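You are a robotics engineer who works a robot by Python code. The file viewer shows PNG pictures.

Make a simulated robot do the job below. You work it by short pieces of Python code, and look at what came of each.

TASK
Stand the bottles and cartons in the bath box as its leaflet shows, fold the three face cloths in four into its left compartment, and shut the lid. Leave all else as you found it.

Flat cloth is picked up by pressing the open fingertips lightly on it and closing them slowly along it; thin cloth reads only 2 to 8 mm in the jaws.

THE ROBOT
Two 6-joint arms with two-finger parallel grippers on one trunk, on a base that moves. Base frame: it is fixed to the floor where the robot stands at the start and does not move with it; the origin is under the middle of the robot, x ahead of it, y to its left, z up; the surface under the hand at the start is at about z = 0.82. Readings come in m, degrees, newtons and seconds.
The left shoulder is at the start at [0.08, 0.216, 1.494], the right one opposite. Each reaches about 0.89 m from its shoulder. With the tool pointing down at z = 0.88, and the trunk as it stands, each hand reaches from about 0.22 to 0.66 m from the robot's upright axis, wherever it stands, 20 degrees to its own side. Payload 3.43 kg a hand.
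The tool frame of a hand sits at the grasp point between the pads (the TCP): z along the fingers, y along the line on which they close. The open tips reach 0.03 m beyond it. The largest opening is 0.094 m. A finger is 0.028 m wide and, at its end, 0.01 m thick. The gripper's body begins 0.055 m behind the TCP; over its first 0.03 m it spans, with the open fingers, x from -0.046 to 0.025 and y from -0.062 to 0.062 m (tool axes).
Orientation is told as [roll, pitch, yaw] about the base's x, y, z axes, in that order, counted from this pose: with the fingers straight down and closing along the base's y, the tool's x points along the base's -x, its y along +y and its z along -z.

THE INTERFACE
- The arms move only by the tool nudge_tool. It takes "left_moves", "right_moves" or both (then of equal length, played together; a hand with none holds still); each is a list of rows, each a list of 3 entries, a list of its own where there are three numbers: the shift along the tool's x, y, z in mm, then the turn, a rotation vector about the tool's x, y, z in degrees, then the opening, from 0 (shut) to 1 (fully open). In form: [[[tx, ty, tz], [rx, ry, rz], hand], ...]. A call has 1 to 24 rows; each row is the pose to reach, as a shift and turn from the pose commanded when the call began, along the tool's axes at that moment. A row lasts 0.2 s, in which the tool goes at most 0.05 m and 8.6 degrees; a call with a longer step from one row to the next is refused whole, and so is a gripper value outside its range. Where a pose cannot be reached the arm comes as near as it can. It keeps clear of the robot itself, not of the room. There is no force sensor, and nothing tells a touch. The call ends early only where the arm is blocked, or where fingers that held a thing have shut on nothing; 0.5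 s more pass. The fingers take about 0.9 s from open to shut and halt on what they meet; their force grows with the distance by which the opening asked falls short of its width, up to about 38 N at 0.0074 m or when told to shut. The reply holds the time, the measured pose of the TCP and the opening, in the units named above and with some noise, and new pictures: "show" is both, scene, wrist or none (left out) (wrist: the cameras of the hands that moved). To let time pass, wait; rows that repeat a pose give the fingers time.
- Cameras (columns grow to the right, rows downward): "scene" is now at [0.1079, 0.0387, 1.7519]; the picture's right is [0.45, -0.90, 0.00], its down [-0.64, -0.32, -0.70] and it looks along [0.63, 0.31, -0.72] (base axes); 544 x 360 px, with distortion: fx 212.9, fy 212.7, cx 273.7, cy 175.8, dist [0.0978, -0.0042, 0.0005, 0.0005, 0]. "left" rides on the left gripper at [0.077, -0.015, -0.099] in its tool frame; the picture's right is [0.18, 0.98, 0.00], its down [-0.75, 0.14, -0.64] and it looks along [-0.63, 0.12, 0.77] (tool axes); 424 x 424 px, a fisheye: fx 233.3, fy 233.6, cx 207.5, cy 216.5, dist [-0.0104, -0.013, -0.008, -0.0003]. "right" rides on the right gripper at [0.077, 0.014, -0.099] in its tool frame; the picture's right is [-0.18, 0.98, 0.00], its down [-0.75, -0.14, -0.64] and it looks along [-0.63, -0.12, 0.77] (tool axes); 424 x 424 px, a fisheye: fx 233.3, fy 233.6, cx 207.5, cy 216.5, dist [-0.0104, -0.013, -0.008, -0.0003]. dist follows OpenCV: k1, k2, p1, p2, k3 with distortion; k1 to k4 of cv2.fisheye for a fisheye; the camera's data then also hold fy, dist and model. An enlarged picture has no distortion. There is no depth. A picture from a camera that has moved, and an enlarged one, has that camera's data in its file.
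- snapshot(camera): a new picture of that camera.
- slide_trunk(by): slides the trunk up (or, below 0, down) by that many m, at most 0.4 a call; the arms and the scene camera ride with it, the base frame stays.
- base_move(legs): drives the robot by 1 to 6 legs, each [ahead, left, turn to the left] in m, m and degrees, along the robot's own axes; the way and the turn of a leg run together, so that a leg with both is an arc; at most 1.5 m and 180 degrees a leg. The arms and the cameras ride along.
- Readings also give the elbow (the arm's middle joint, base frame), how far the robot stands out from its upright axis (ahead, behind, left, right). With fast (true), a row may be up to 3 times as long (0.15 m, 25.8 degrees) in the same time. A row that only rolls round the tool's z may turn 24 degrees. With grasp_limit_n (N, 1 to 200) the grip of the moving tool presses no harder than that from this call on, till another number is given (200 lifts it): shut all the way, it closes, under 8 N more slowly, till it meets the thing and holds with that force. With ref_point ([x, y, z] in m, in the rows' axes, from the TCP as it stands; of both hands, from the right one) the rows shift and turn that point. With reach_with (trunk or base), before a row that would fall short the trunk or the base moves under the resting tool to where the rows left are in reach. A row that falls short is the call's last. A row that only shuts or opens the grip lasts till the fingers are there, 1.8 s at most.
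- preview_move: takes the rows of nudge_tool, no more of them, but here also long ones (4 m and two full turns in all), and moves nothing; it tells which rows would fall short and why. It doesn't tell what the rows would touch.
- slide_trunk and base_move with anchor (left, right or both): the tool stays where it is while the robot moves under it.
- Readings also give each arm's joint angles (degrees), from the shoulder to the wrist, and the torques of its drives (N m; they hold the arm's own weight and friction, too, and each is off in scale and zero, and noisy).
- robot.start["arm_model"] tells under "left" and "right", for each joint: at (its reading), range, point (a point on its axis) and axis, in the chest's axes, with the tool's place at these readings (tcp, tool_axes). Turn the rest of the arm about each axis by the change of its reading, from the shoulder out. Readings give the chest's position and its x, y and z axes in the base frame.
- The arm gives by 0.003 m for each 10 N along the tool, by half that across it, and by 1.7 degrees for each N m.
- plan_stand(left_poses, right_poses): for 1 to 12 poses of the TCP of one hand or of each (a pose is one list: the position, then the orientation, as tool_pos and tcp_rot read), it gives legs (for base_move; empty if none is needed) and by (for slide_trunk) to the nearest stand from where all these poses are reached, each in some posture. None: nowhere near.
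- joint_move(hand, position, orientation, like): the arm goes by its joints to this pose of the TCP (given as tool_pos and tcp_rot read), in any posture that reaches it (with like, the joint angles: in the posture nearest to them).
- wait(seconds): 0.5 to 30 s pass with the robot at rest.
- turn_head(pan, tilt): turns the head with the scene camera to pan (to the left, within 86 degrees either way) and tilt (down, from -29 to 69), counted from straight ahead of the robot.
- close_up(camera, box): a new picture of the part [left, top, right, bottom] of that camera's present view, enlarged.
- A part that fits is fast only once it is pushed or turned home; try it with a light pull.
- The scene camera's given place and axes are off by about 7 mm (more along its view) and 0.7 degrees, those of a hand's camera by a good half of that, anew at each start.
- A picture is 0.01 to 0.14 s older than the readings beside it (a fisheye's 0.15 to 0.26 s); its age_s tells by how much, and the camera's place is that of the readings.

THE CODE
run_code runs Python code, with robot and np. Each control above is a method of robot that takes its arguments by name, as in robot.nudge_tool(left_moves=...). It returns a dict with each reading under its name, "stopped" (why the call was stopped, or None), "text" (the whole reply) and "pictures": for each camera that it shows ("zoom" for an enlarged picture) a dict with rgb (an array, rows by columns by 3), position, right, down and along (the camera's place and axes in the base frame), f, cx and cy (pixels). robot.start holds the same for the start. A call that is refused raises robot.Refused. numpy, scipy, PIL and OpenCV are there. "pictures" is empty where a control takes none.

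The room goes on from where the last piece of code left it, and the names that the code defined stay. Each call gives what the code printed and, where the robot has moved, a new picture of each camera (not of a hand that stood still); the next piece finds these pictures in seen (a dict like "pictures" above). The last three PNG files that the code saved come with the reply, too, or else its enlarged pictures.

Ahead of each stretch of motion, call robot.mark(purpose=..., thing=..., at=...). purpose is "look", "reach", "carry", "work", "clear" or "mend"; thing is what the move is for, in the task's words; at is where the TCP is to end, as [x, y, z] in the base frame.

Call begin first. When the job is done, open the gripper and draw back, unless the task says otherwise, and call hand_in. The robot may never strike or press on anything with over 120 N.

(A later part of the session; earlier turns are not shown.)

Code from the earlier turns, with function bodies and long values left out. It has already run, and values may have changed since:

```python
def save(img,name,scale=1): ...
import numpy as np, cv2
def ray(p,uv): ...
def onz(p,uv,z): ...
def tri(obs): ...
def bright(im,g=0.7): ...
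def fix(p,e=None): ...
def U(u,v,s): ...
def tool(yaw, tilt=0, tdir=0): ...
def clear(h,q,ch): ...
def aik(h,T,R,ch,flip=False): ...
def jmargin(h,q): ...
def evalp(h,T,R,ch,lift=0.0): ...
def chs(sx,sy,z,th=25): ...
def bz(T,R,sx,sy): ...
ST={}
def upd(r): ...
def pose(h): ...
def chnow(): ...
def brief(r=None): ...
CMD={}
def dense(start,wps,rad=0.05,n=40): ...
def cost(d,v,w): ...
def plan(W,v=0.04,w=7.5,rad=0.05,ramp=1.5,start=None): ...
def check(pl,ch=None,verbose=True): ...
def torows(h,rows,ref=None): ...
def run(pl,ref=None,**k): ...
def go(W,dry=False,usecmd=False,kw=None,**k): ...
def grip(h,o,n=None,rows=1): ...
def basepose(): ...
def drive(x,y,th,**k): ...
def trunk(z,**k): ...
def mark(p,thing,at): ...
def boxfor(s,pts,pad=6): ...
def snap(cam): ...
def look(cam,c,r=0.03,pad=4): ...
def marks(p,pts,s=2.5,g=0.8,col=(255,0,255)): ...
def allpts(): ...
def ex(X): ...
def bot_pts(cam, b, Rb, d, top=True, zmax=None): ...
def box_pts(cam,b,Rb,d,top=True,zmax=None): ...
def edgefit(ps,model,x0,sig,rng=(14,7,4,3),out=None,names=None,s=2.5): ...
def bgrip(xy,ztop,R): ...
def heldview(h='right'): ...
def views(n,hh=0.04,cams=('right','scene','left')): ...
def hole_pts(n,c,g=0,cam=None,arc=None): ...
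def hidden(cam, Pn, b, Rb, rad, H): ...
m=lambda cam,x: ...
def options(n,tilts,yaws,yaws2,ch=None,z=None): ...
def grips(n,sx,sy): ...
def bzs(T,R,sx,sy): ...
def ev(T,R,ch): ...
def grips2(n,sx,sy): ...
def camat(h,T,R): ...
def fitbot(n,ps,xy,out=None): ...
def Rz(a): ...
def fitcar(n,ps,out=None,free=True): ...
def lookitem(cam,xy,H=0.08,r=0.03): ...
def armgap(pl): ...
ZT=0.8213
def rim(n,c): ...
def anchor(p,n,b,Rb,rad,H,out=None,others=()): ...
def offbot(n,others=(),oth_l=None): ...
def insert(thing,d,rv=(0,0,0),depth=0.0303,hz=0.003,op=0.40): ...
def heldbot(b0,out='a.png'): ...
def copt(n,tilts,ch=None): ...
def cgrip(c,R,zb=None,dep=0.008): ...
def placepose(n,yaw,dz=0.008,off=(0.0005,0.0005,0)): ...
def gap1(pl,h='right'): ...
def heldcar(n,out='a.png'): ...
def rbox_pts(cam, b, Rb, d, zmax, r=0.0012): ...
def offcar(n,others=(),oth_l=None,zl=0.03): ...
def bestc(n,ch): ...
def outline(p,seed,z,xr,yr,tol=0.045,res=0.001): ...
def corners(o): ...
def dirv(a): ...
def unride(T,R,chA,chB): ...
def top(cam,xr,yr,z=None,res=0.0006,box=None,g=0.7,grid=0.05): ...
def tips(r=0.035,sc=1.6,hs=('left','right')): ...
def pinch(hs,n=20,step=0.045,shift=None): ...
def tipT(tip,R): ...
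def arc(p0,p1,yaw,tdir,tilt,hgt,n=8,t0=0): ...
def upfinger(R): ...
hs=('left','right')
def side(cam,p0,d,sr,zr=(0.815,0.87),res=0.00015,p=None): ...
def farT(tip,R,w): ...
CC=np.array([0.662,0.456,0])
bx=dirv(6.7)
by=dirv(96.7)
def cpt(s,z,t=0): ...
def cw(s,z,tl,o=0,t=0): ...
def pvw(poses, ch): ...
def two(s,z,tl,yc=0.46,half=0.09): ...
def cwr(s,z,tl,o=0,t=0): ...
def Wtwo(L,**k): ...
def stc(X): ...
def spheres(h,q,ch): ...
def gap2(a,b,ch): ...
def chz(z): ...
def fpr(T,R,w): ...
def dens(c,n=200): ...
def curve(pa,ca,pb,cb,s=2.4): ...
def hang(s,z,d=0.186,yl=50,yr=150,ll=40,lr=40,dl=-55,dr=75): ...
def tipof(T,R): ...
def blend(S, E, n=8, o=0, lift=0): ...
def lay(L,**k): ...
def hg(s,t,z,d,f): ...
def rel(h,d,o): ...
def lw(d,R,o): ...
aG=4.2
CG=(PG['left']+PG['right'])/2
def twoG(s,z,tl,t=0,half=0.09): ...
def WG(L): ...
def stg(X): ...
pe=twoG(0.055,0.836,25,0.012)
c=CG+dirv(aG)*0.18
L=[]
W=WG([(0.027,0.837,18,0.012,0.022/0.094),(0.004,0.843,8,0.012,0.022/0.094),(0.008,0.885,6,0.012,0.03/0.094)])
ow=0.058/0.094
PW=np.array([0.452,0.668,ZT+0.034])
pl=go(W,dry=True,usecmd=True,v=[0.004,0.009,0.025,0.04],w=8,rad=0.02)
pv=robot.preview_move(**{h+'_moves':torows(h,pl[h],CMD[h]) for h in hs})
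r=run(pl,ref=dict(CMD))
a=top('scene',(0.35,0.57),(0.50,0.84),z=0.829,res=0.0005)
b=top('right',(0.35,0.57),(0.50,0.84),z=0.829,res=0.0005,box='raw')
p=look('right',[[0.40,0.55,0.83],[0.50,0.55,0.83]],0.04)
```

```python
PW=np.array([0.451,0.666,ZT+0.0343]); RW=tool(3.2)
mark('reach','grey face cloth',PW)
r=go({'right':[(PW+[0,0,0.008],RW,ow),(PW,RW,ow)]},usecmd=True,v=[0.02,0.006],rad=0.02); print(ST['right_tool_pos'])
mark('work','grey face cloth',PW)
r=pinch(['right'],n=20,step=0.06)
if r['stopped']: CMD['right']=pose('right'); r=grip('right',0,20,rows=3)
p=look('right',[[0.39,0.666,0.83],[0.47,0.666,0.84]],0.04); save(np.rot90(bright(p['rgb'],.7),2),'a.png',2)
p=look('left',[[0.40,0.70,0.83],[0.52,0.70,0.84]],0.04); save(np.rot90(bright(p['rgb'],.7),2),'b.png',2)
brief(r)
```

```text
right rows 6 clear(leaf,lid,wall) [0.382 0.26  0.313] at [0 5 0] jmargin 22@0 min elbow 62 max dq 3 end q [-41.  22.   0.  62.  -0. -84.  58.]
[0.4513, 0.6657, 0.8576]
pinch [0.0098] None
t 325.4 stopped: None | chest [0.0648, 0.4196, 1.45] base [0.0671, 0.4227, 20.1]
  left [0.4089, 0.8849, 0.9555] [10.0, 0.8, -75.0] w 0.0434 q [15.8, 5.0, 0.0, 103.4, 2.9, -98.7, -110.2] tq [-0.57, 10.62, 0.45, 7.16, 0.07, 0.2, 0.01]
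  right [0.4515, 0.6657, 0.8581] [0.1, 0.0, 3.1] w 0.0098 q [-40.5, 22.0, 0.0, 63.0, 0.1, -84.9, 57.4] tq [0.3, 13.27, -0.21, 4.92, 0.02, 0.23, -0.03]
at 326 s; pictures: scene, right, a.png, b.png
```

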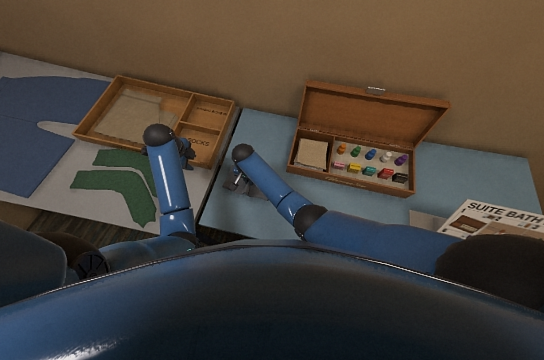

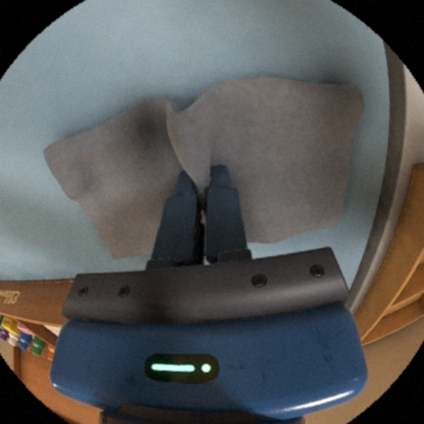

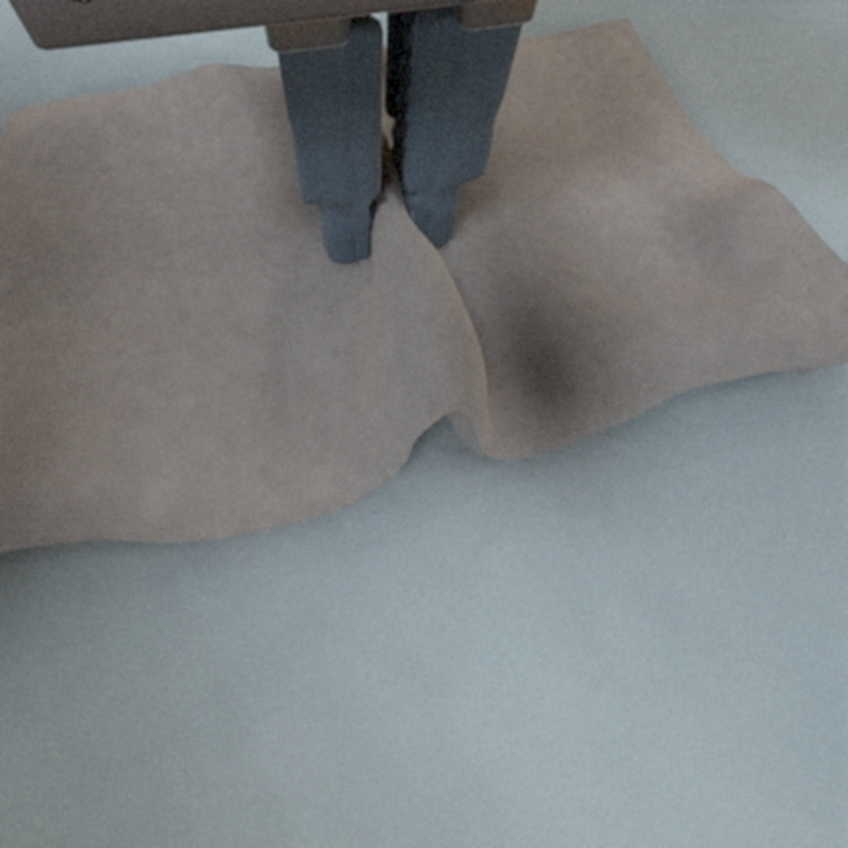

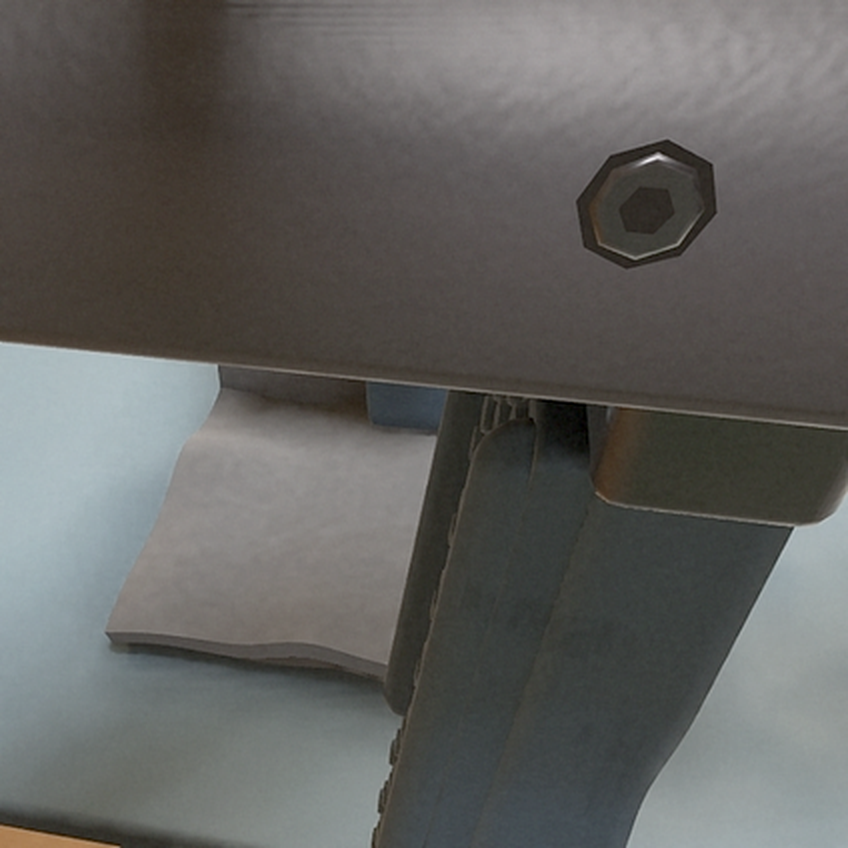

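```python
W=[(PW+[0,0,0.04],RW,0),(np.array([0.45,0.66,0.965]),tool(3.2,6,50),0),(np.array([0.452,0.53,0.982]),tool(55,9,30),0),cwr(-0.17,0.952,8)]
pl=go({'right':W},dry=True,usecmd=True,v=[0.018,0.025,0.035,0.035],w=8,rad=0.03); print(gap1(pl,'right')); assert check(pl,verbose=False)
pv=robot.preview_move(right_moves=torows('right',pl['right'],CMD['right'])); print(pv['text']); assert 'short' not in pv['text']
mark('carry','grey face cloth',cpt(0.033,0.93))
r=run(pl,ref={'right':CMD['right']}); brief(r)
T,R=pose('right')
pS=look('scene',[T+[0,0,-0.13],T,cpt(0,0.85)],0.08); save(bright(pS['rgb'],.7),'b.png',2)
p=look('right',[T+[0,0,-0.13],T+[0,0,-0.03]],0.07); save(np.rot90(bright(p['rgb'],.7),2),'c.png',2)
pR=look('right',[cpt(0,0.87)],0.085); save(bright(pR['rgb'],.8),'a.png',2)
```

```text
right rows 19 clear(leaf,lid,wall) [0.304 0.225 0.314] at [18 18  0] jmargin 7@17 min elbow 64 max dq 10 end q [ -17.   -5.    0.  119.   -4. -108.  -61.]
(np.float64(0.085), 4)
every row is in reach
t 329.7 stopped: None | chest [0.0659, 0.42, 1.45] base [0.0671, 0.4227, 20.1]
  left [0.4096, 0.8851, 0.955] [10.0, 0.8, -75.0] w 0.0434 q [15.8, 5.0, 0.0, 103.4, 2.9, -98.7, -110.2] tq [-0.6, 10.71, 0.34, 7.39, 0.07, 0.18, 0.02]
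  right [0.4891, 0.4349, 0.9818] [-7.6, 0.1, 96.2] w 0.009 q [-17.1, -4.9, 0.0, 119.6, -4.2, -108.2, -60.6] tq [-0.08, 8.37, 0.7, 8.0, -0.07, 0.47, 0.01]
at 330 s; pictures: scene, right, b.png, c.png, a.png
```

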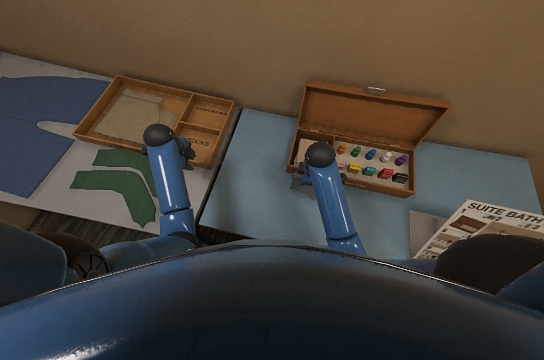

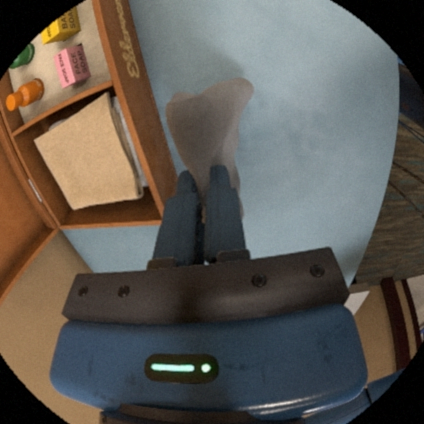

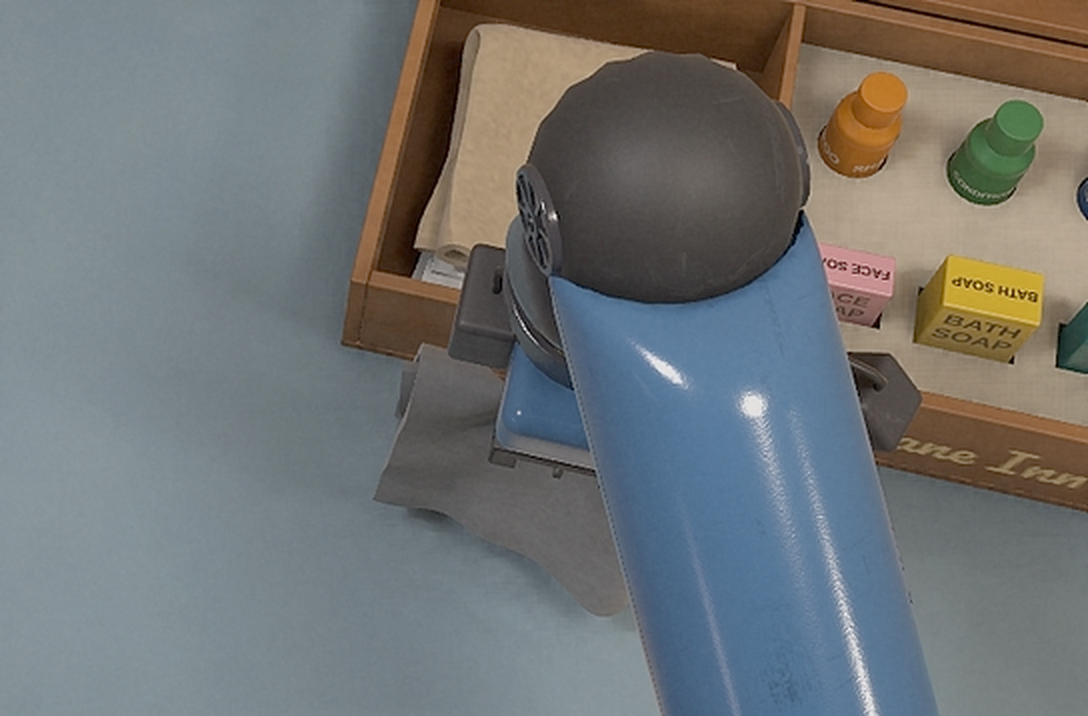

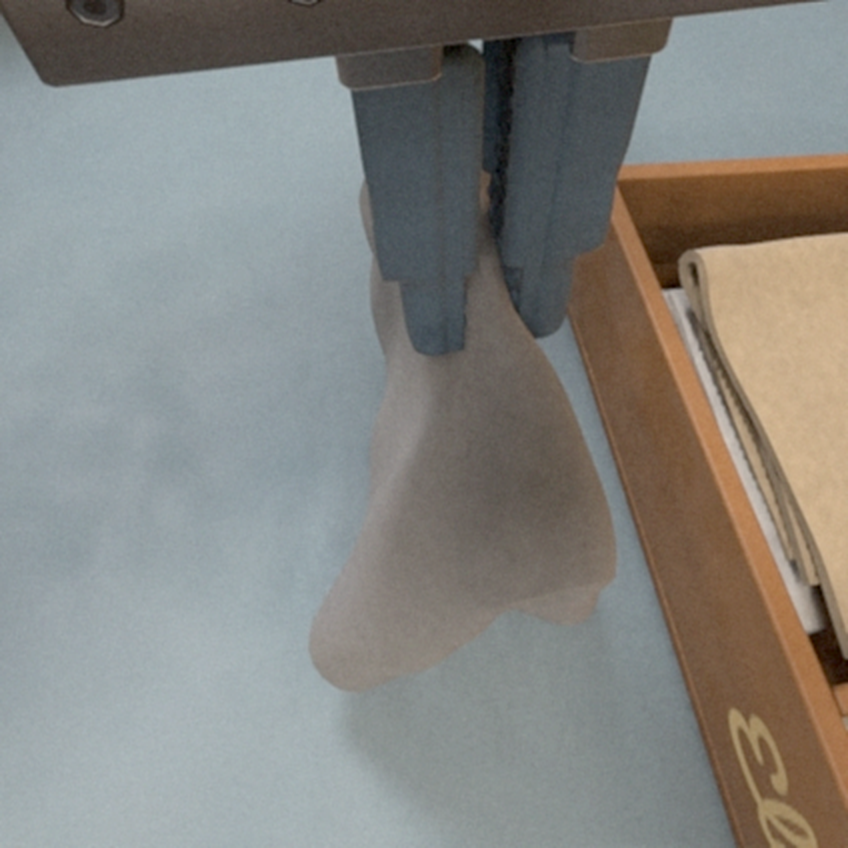

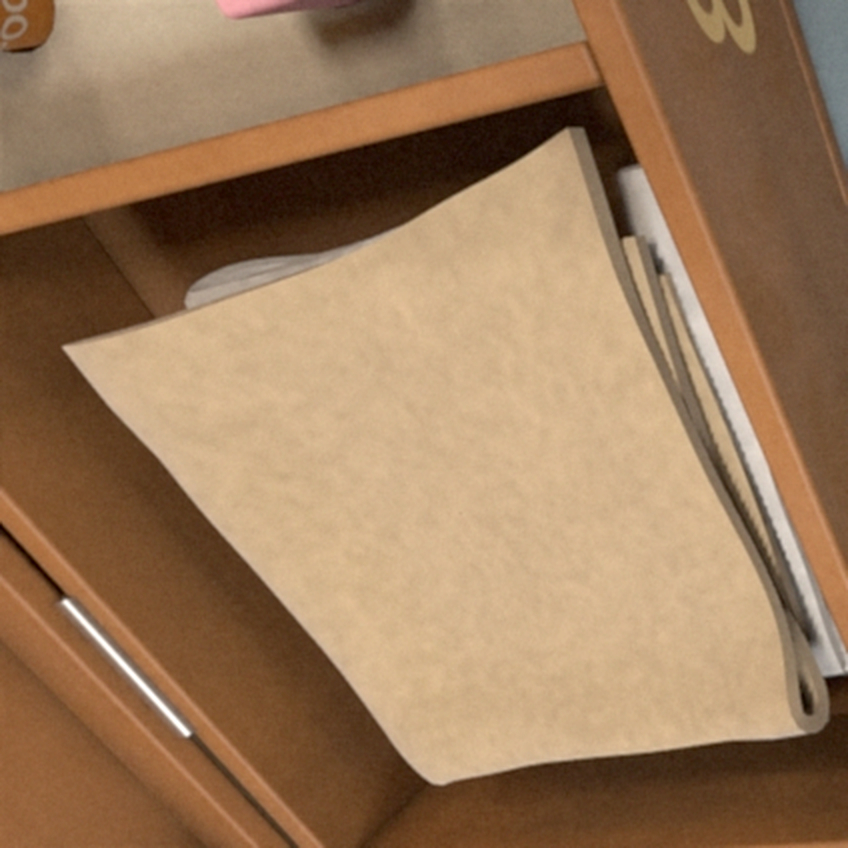

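```python
for a_,b_ in(((480,26),(440,783)),((453,254),(808,708))):
    X,e=tri([(fix(pS),U(*a_,2)),(fix(pR),U(*b_,2))]); print(stc(X),e)
for u_ in((64,347),(575,128)): print([stc(onz(fix(pR),U(*u_,2),z)) for z in(0.875,0.885)])
for z in(0.86,0.88,0.9): print(z,stc(onz(fix(pS),U(375,498,2),z)),stc(onz(fix(pS),U(605,615,2),z)))
```

```text
[0.0496 0.0601 0.8815] [0.9, 0.9]
[-0.0682  0.0486  0.8783] [0.5, 0.5]
[array([ 0.067 , -0.0569,  0.875 ]), array([ 0.0538, -0.0581,  0.885 ])]
[array([-0.0724, -0.0731,  0.875 ]), array([-0.0788, -0.0735,  0.885 ])]
0.86 [-0.1834  0.0583  0.86  ] [-0.2116 -0.0466  0.86  ]
0.88 [-0.1913  0.0582  0.88  ] [-0.2187 -0.0442  0.88  ]
0.9 [-0.1991  0.0581  0.9   ] [-0.2258 -0.0417  0.9   ]
at 330 s; pictures: none, as the robot has not moved
```

```python
W=[cwr(-0.128,0.928,5),cwr(-0.09,0.917,0),cwr(-0.04,0.918,-5),cwr(0.0,0.920,-8),cwr(0.034,0.902,-9)]
pl=go({'right':W},dry=True,usecmd=True,v=[0.02,0.02,0.02,0.018,0.014],w=8,rad=0.02); print(gap1(pl,'right')); assert check(pl,verbose=False)
r=run(pl,ref={'right':CMD['right']}); brief(r)
p=look('right',[cpt(-0.08,0.88),cpt(0.06,0.88)],0.07); save(np.rot90(bright(p['rgb'],.7),2),'b.png',2)
p=look('scene',[cpt(0,0.89)],0.12); save(bright(p['rgb'],.7),'a.png',2)
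```

```text
right rows 14 clear(leaf,lid,wall) [0.289 0.008 0.091] at [ 9 13 13] jmargin 8@0 min elbow 52 max dq 6 end q [ -3.  37.   0.  52.   3. -97. -74.]
(np.float64(0.288), 0)
t 333.6 stopped: None | chest [0.0659, 0.42, 1.45] base [0.0671, 0.4227, 20.1]
  left [0.4096, 0.8851, 0.955] [10.0, 0.8, -75.0] w 0.0434 q [15.8, 5.0, 0.0, 103.4, 2.9, -98.7, -110.2] tq [-0.24, 11.19, 0.41, 7.38, 0.04, 0.19, 0.02]
  right [0.7004, 0.4596, 0.9316] [9.0, 0.2, 96.9] w 0.009 q [-2.9, 36.5, 0.0, 51.8, 2.3, -97.0, -73.8] tq [-0.07, 19.14, 0.13, 6.88, 0.1, 0.03, 0.03]
at 334 s; pictures: scene, right, b.png, a.png
```

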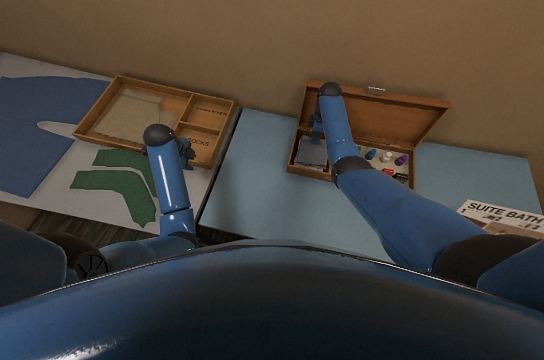

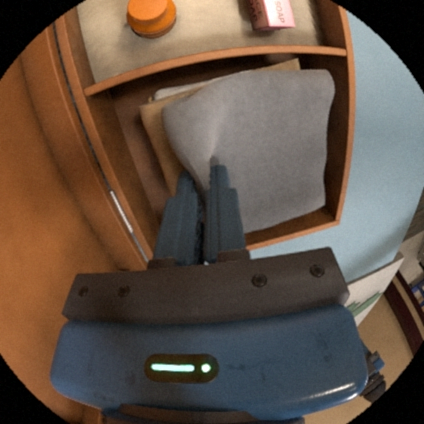

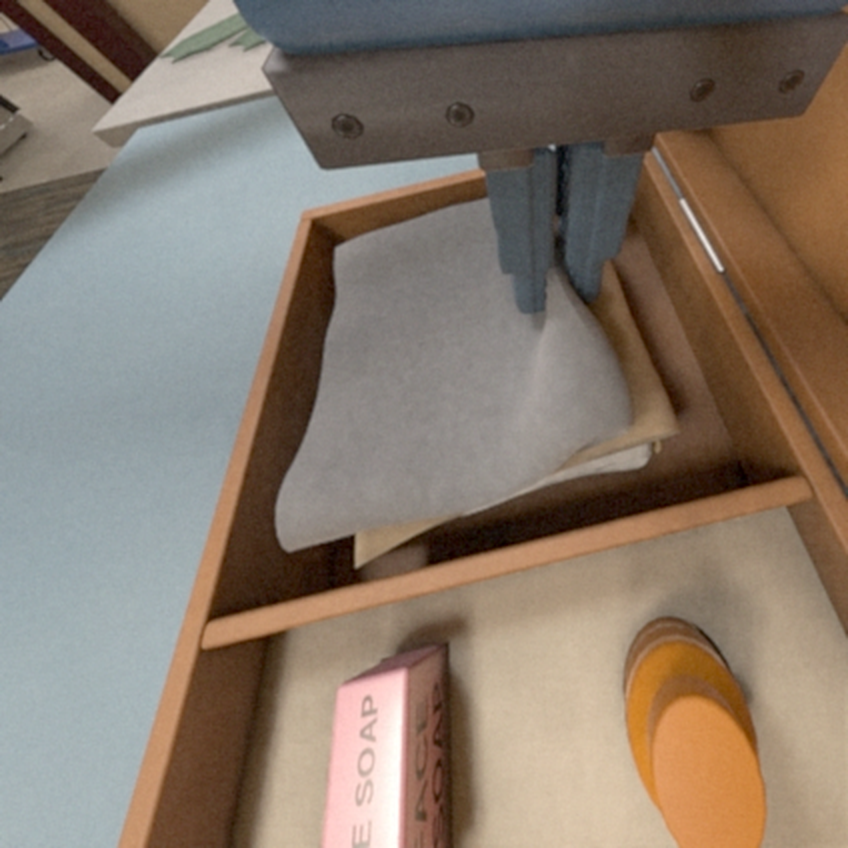

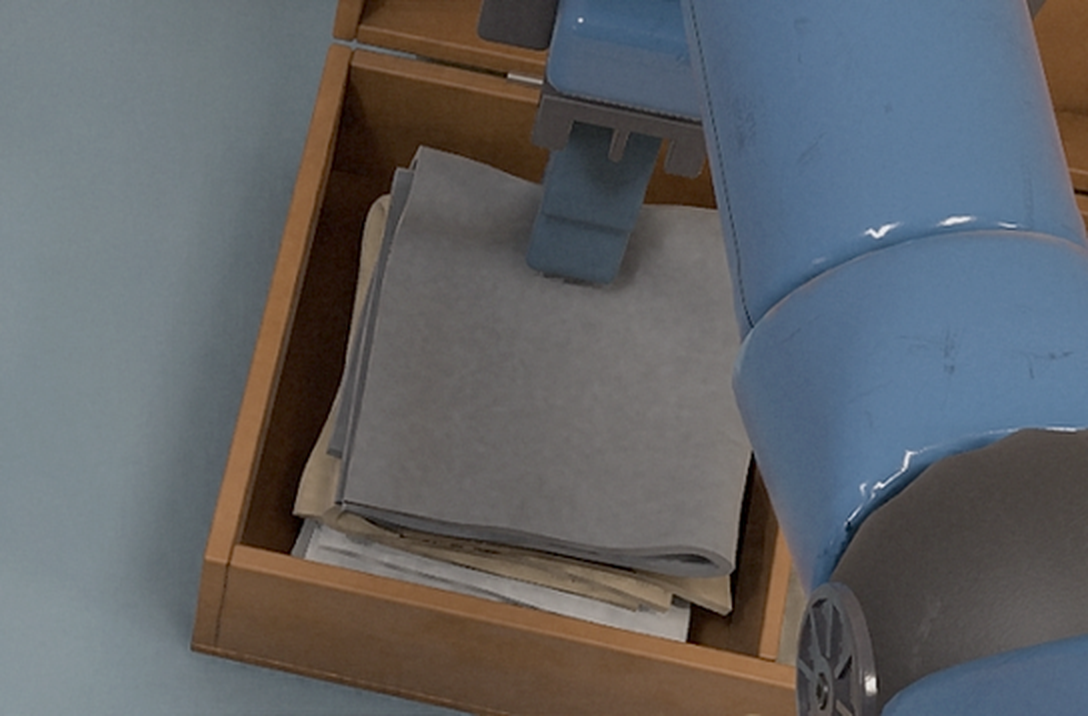

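```python
T1=look('scene',[[0.843,0.315,1.09]],0.045); save(bright(T1['rgb'],.8),'a.png',2)
T2=look('scene',[[0.81,0.06,0.89],[0.753,0.557,0.89],[0.87,0.06,1.1],[0.81,0.56,1.1],[0.6,0.04,0.82]],0.02); save(bright(T2['rgb'],.8),'b.png',2.4)
```

```text
at 334 s; pictures: a.png, b.png
```

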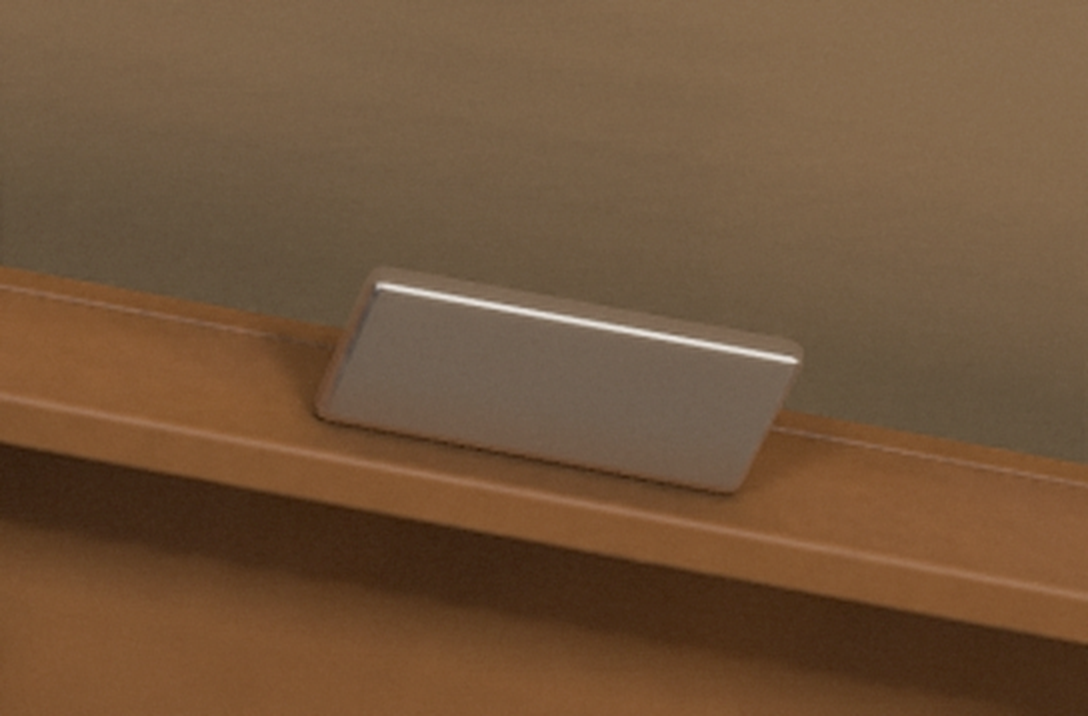

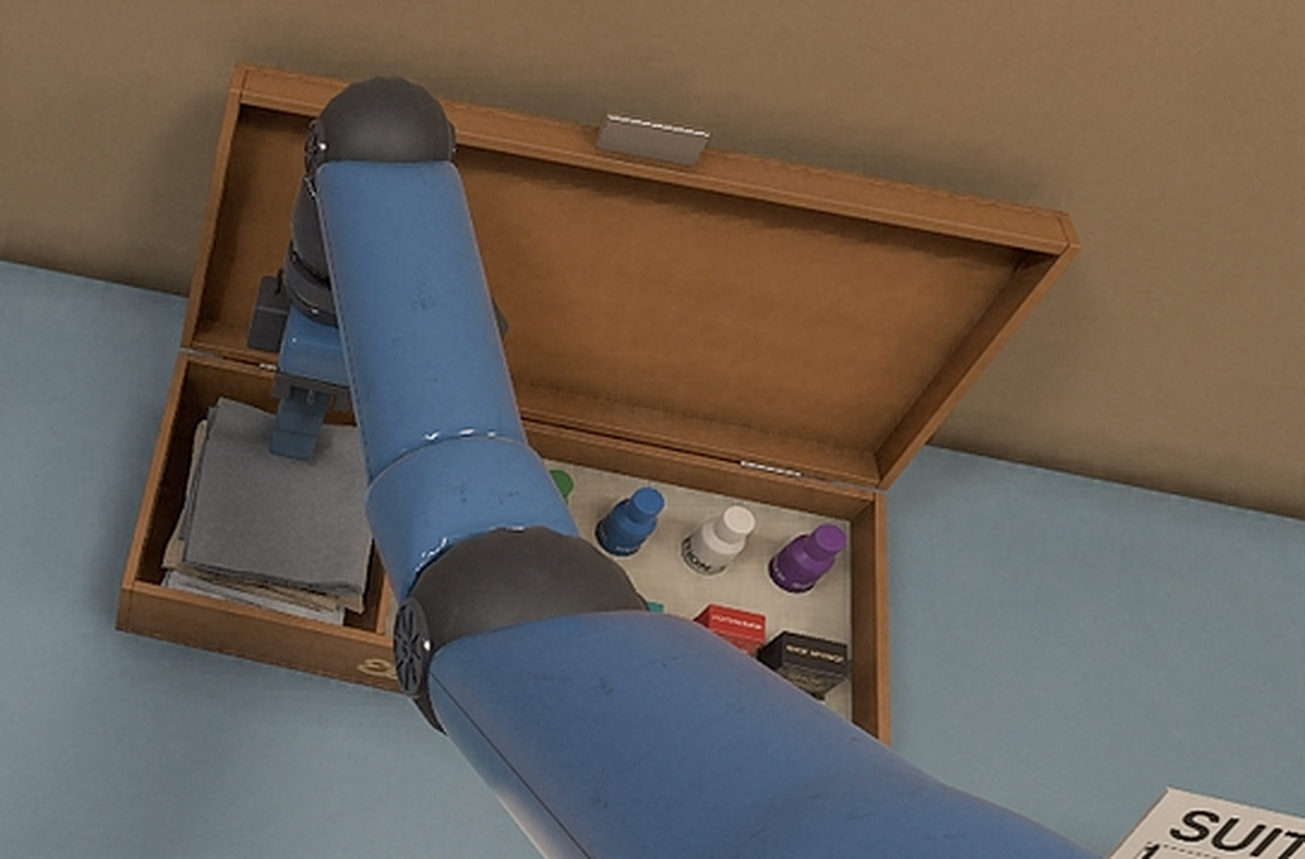

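```python
T3=look('right',[[0.76,0.50,0.89],[0.775,0.40,0.89],[0.753,0.557,0.89]],0.02); save(bright(T3['rgb'],.7),'a.png',2.4)
T4=look('scene',[[0.76,0.50,0.89],[0.753,0.557,0.89]],0.025); save(bright(T4['rgb'],.7),'b.png',2.4)
T5=look('scene',[[0.80,0.14,0.89],[0.81,0.06,0.89]],0.025); save(bright(T5['rgb'],.7),'c.png',2.4)
```

```text
at 334 s; pictures: a.png, b.png, c.png
```

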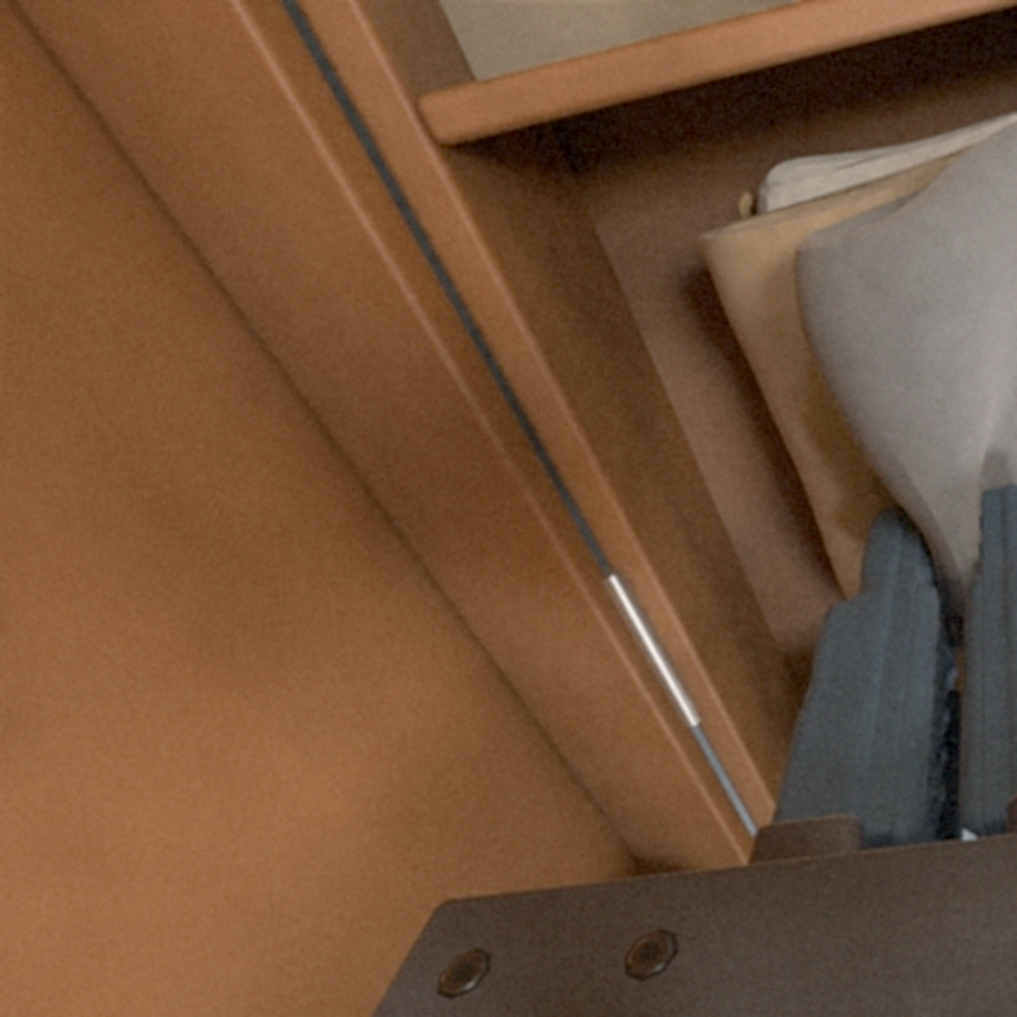

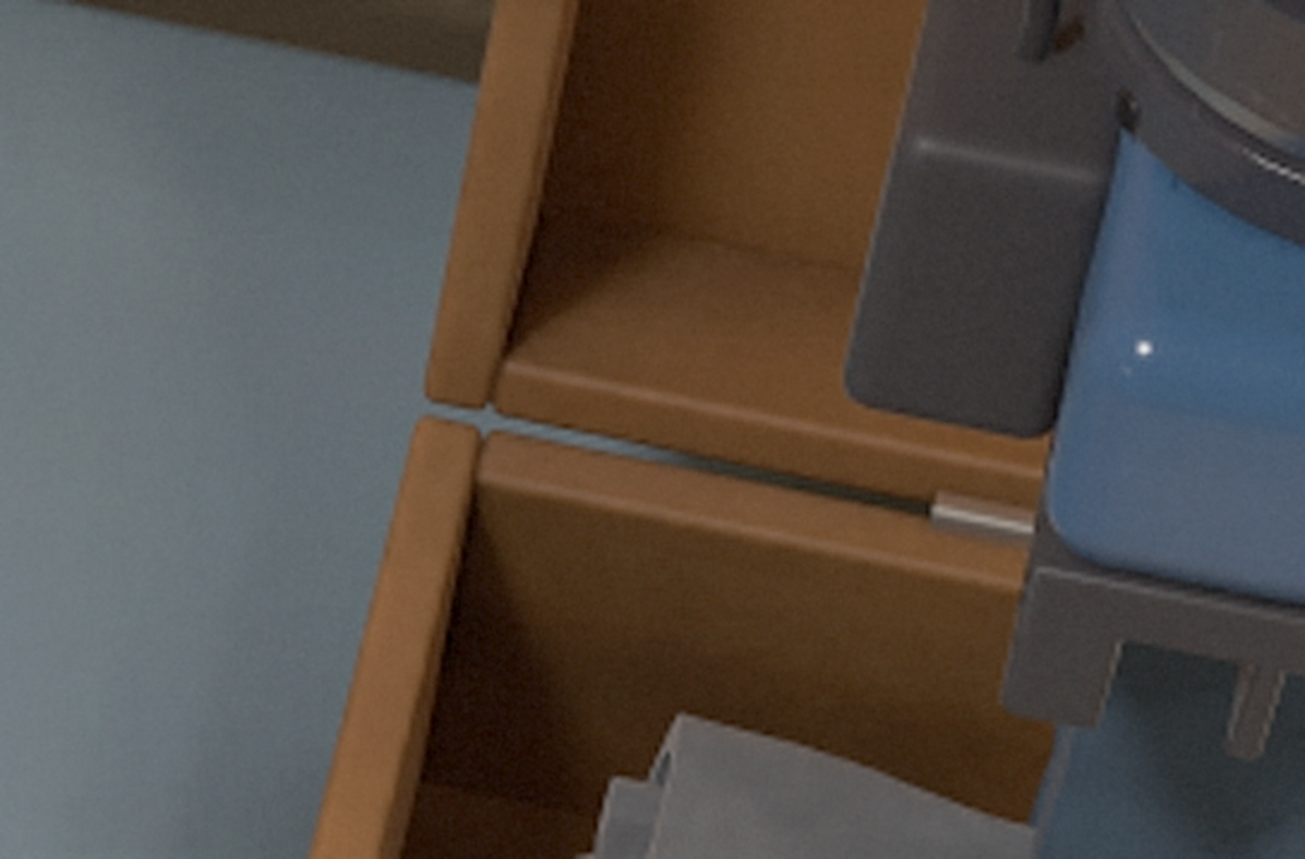

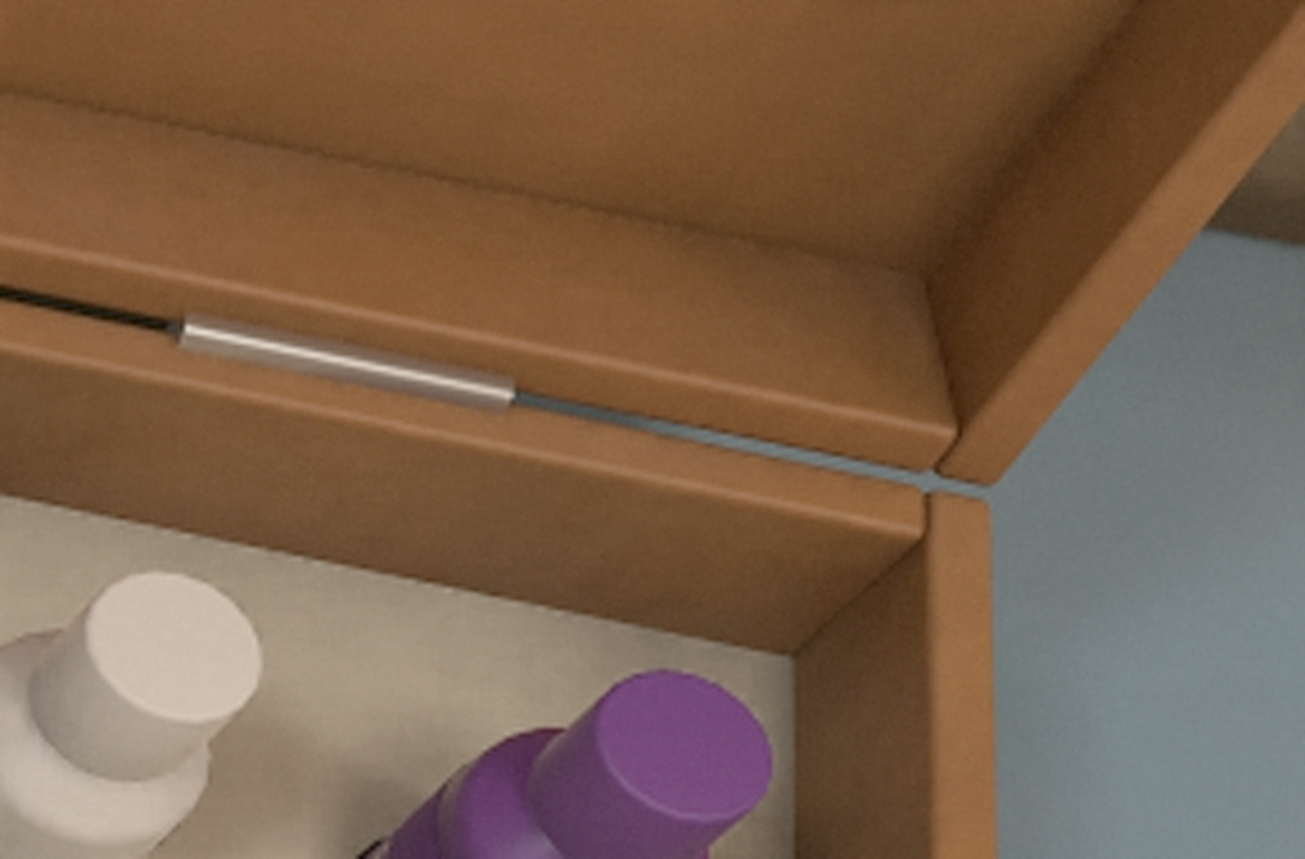

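```python
t1,t2,t3,t4,t5=map(fix,(T1,T2,T3,T4,T5))
X,e=tri([(t3,U(696,724,2.4)),(t4,U(933,511,2.4))]); print('hinge end',stc(X),e)
for n,p_,u_ in(('L gap',t4,(428,408)),('L barrel',t4,(933,511)),('R barrel a',t5,(182,330)),('R barrel b',t5,(513,396)),('R gap',t5,(992,493)),('barrel right end (hand)',t3,(611,575)),('gap (hand)',t3,(292,5))):
    print(n,stc(onz(p_,U(*u_,2.4),0.890)))
def ont(p,uv,t):
    d=ray(p,uv); o=np.asarray(p['position'],float); return o+d*(t-(o-CC)@by)/(d@by)
# lid's rim corners: intersect with the cylinder about the hinge
def oncyl(p,uv,Rr,s0,z0=0.89):
    from scipy.optimize import brentq
    d=ray(p,uv); o=np.asarray(p['position'],float)
    f=lambda k:np.hypot((o+k*d-CC)@bx-s0,(o+k*d)[2]-z0)-Rr
    ks=np.linspace(0.5,1.3,400); i=[j for j in range(399) if f(ks[j])>0>=f(ks[j+1])][0]; X=o+brentq(f,ks[i],ks[i+1])*d
    c=stc(X); return c,np.degrees(np.arctan2(c[2]-z0,-(c[0]-s0))).round(1)
print('front-left rim',stc(onz(t2,U(123,590,2.4),0.89)))
for u_ in((1081,247),(229,98)): print(oncyl(t2,U(*u_,2.4),0.200,0.101))
print('right side plane',stc(ont(t2,U(1081,247,2.4),-0.412)),stc(ont(t2,U(1068,213,2.4),-0.412)))
```

```text
hinge end [0.1003 0.03   0.8924] [0.5, 0.5]
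L gap [0.1015 0.0887 0.89  ]
L barrel [0.1015 0.0298 0.89  ]
R barrel a [ 0.1016 -0.3111  0.89  ]
R barrel b [ 0.1018 -0.3517  0.89  ]
R gap [ 0.1019 -0.4098  0.89  ]
barrel right end (hand) [ 0.1024 -0.0083  0.89  ]
gap (hand) [ 0.1026 -0.0961  0.89  ]
front-left rim [-0.0996  0.0884  0.89  ]
(array([ 0.1509, -0.4082,  1.0837]), np.float64(104.4))
(array([0.1412, 0.0885, 1.0859]), np.float64(101.6))
right side plane [ 0.1562 -0.412   1.0788] [ 0.1892 -0.412   1.0715]
at 334 s; pictures: none, as the robot has not moved
```

```python
HS,HZ,TT=0.1015,0.891,-0.1606
def lidpt(th,r,n,t=TT):
    a=np.radians(th); return cpt(HS-r*np.cos(a)+n*np.sin(a),HZ+r*np.sin(a)+n*np.cos(a),t)
def lidT(th,lean,r=0.218,n=0.012,t=TT):
    R=tool(6.7,lean,6.7); return lidpt(th,r,n,t)-0.022*R[:,2],R
T0,R0_=lidT(104.5,24); oT=0.088/0.094
W=[cwr(0.041,0.903,-1,0.034/0.094),cwr(0.050,0.927,4,0.036/0.094),cwr(0.02,0.975,12,0.04/0.094),(cpt(0.0,1.10,-0.07),tool(55,25,6.7),0.7),(T0-R0_[:,2]*0.06,R0_,oT)]
pl=go({'right':W},dry=True,usecmd=True,v=[0.004,0.012,0.03,0.04,0.04],w=8,rad=0.03); assert check(pl,verbose=False)
print([np.round(clear('right',aik('right',a[0],a[1],chnow()),chnow())[1:],3) for a in pl['right']])
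for th,ln in((104.5,24),(90,27),(60,38),(30,50),(0,60)):
    T,R=lidT(th,ln); q=aik('right',T,R,chnow()); print(th,T.round(3),q.round(0),jmargin('right',q).round(),np.round(clear('right',q,chnow()),3),robot.preview_move(right_moves=torows('right',[(T,R,oT)]))['text'][:90])
```

```text
right rows 19 clear(leaf,lid,wall) [0.228 0.006 0.05 ] at [18  2 18] jmargin 8@14 min elbow 54 max dq 12 end q [  14.   38.    0.   92.    0. -106.   -0.]
[array([0.007, 0.093]), array([0.006, 0.099]), array([0.006, 0.104]), array([0.008, 0.101]), array([0.016, 0.104]), array([0.04 , 0.119]), array([0.059, 0.129]), array([0.07 , 0.134]), array([0.08 , 0.138]), array([0.091, 0.143]), array([0.102, 0.148]), array([0.109, 0.149]), array([0.105, 0.139]), array([0.092, 0.123]), array([0.082, 0.106]), array([0.075, 0.09 ]), array([0.072, 0.074]), array([0.072, 0.057]), array([0.073, 0.05 ])]
104.5 [0.838 0.315 1.119] [ 14.  37.   0.  82.   0. -95.  -0.] 20.0 [0.225 0.013 0.025] every row is in reach
90 [0.784 0.309 1.129] [  14.   28.    0.   99.    0. -100.   -0.] 15.0 [0.22  0.056 0.085] every row is in reach
60 [0.67  0.295 1.103] [ 14.   4.   0. 125.   0. -91.  -0.] 22.0 [0.239 0.151 0.196] every row is in reach
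30 [0.583 0.285 1.025] [ 14. -22.   0. 129.   1. -57.  -1.] 18.0 [0.197 0.204 0.281] every row is in reach
0 [0.546 0.281 0.914] [ 14. -30.   0. 108.   3. -18.  -3.] 36.0 [0.196 0.208 0.316] every row is in reach
at 334 s; pictures: scene
```

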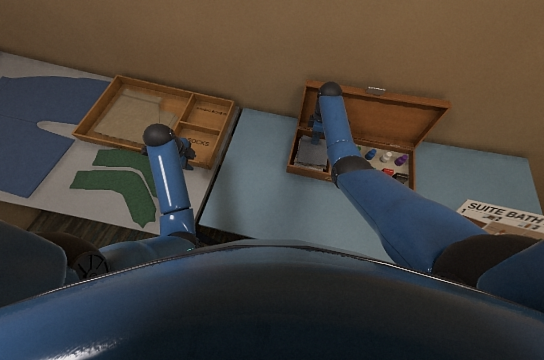

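```python
mark('clear','grey face cloth',W[2][0])
r=run(pl,ref={'right':CMD['right']}); brief(r)
V1=look('scene',[cpt(0,0.89)],0.11); save(bright(V1['rgb'],.7),'a.png',2)
V2=look('right',[lidpt(104.5,0.21,0.012)],0.045); save(bright(V2['rgb'],.7),'b.png',2)
V3=look('right',[cpt(-0.08,0.88,0.08),cpt(0.08,0.88,0.08),cpt(0.08,0.88,-0.41),cpt(-0.08,0.88,-0.41)],0.01); save(np.rot90(bright(V3['rgb'],.7),2),'c.png',2.6)
```

```text
t 338.3 stopped: None | chest [0.0657, 0.4199, 1.45] base [0.0671, 0.4227, 20.1]
  left [0.4095, 0.885, 0.9551] [10.0, 0.8, -75.0] w 0.0434 q [15.8, 5.0, 0.0, 103.4, 2.9, -98.7, -110.2] tq [-0.51, 10.91, 0.43, 7.08, 0.02, 0.17, 0.01]
  right [0.815, 0.3115, 1.1743] [-0.1, -23.6, 6.5] w 0.0868 q [13.7, 38.3, 0.0, 91.3, -0.1, -106.0, -0.1] tq [-0.85, 20.18, 0.09, 6.65, 0.01, 0.6, 0.1]
at 338 s; pictures: scene, right, a.png, b.png, c.png
```

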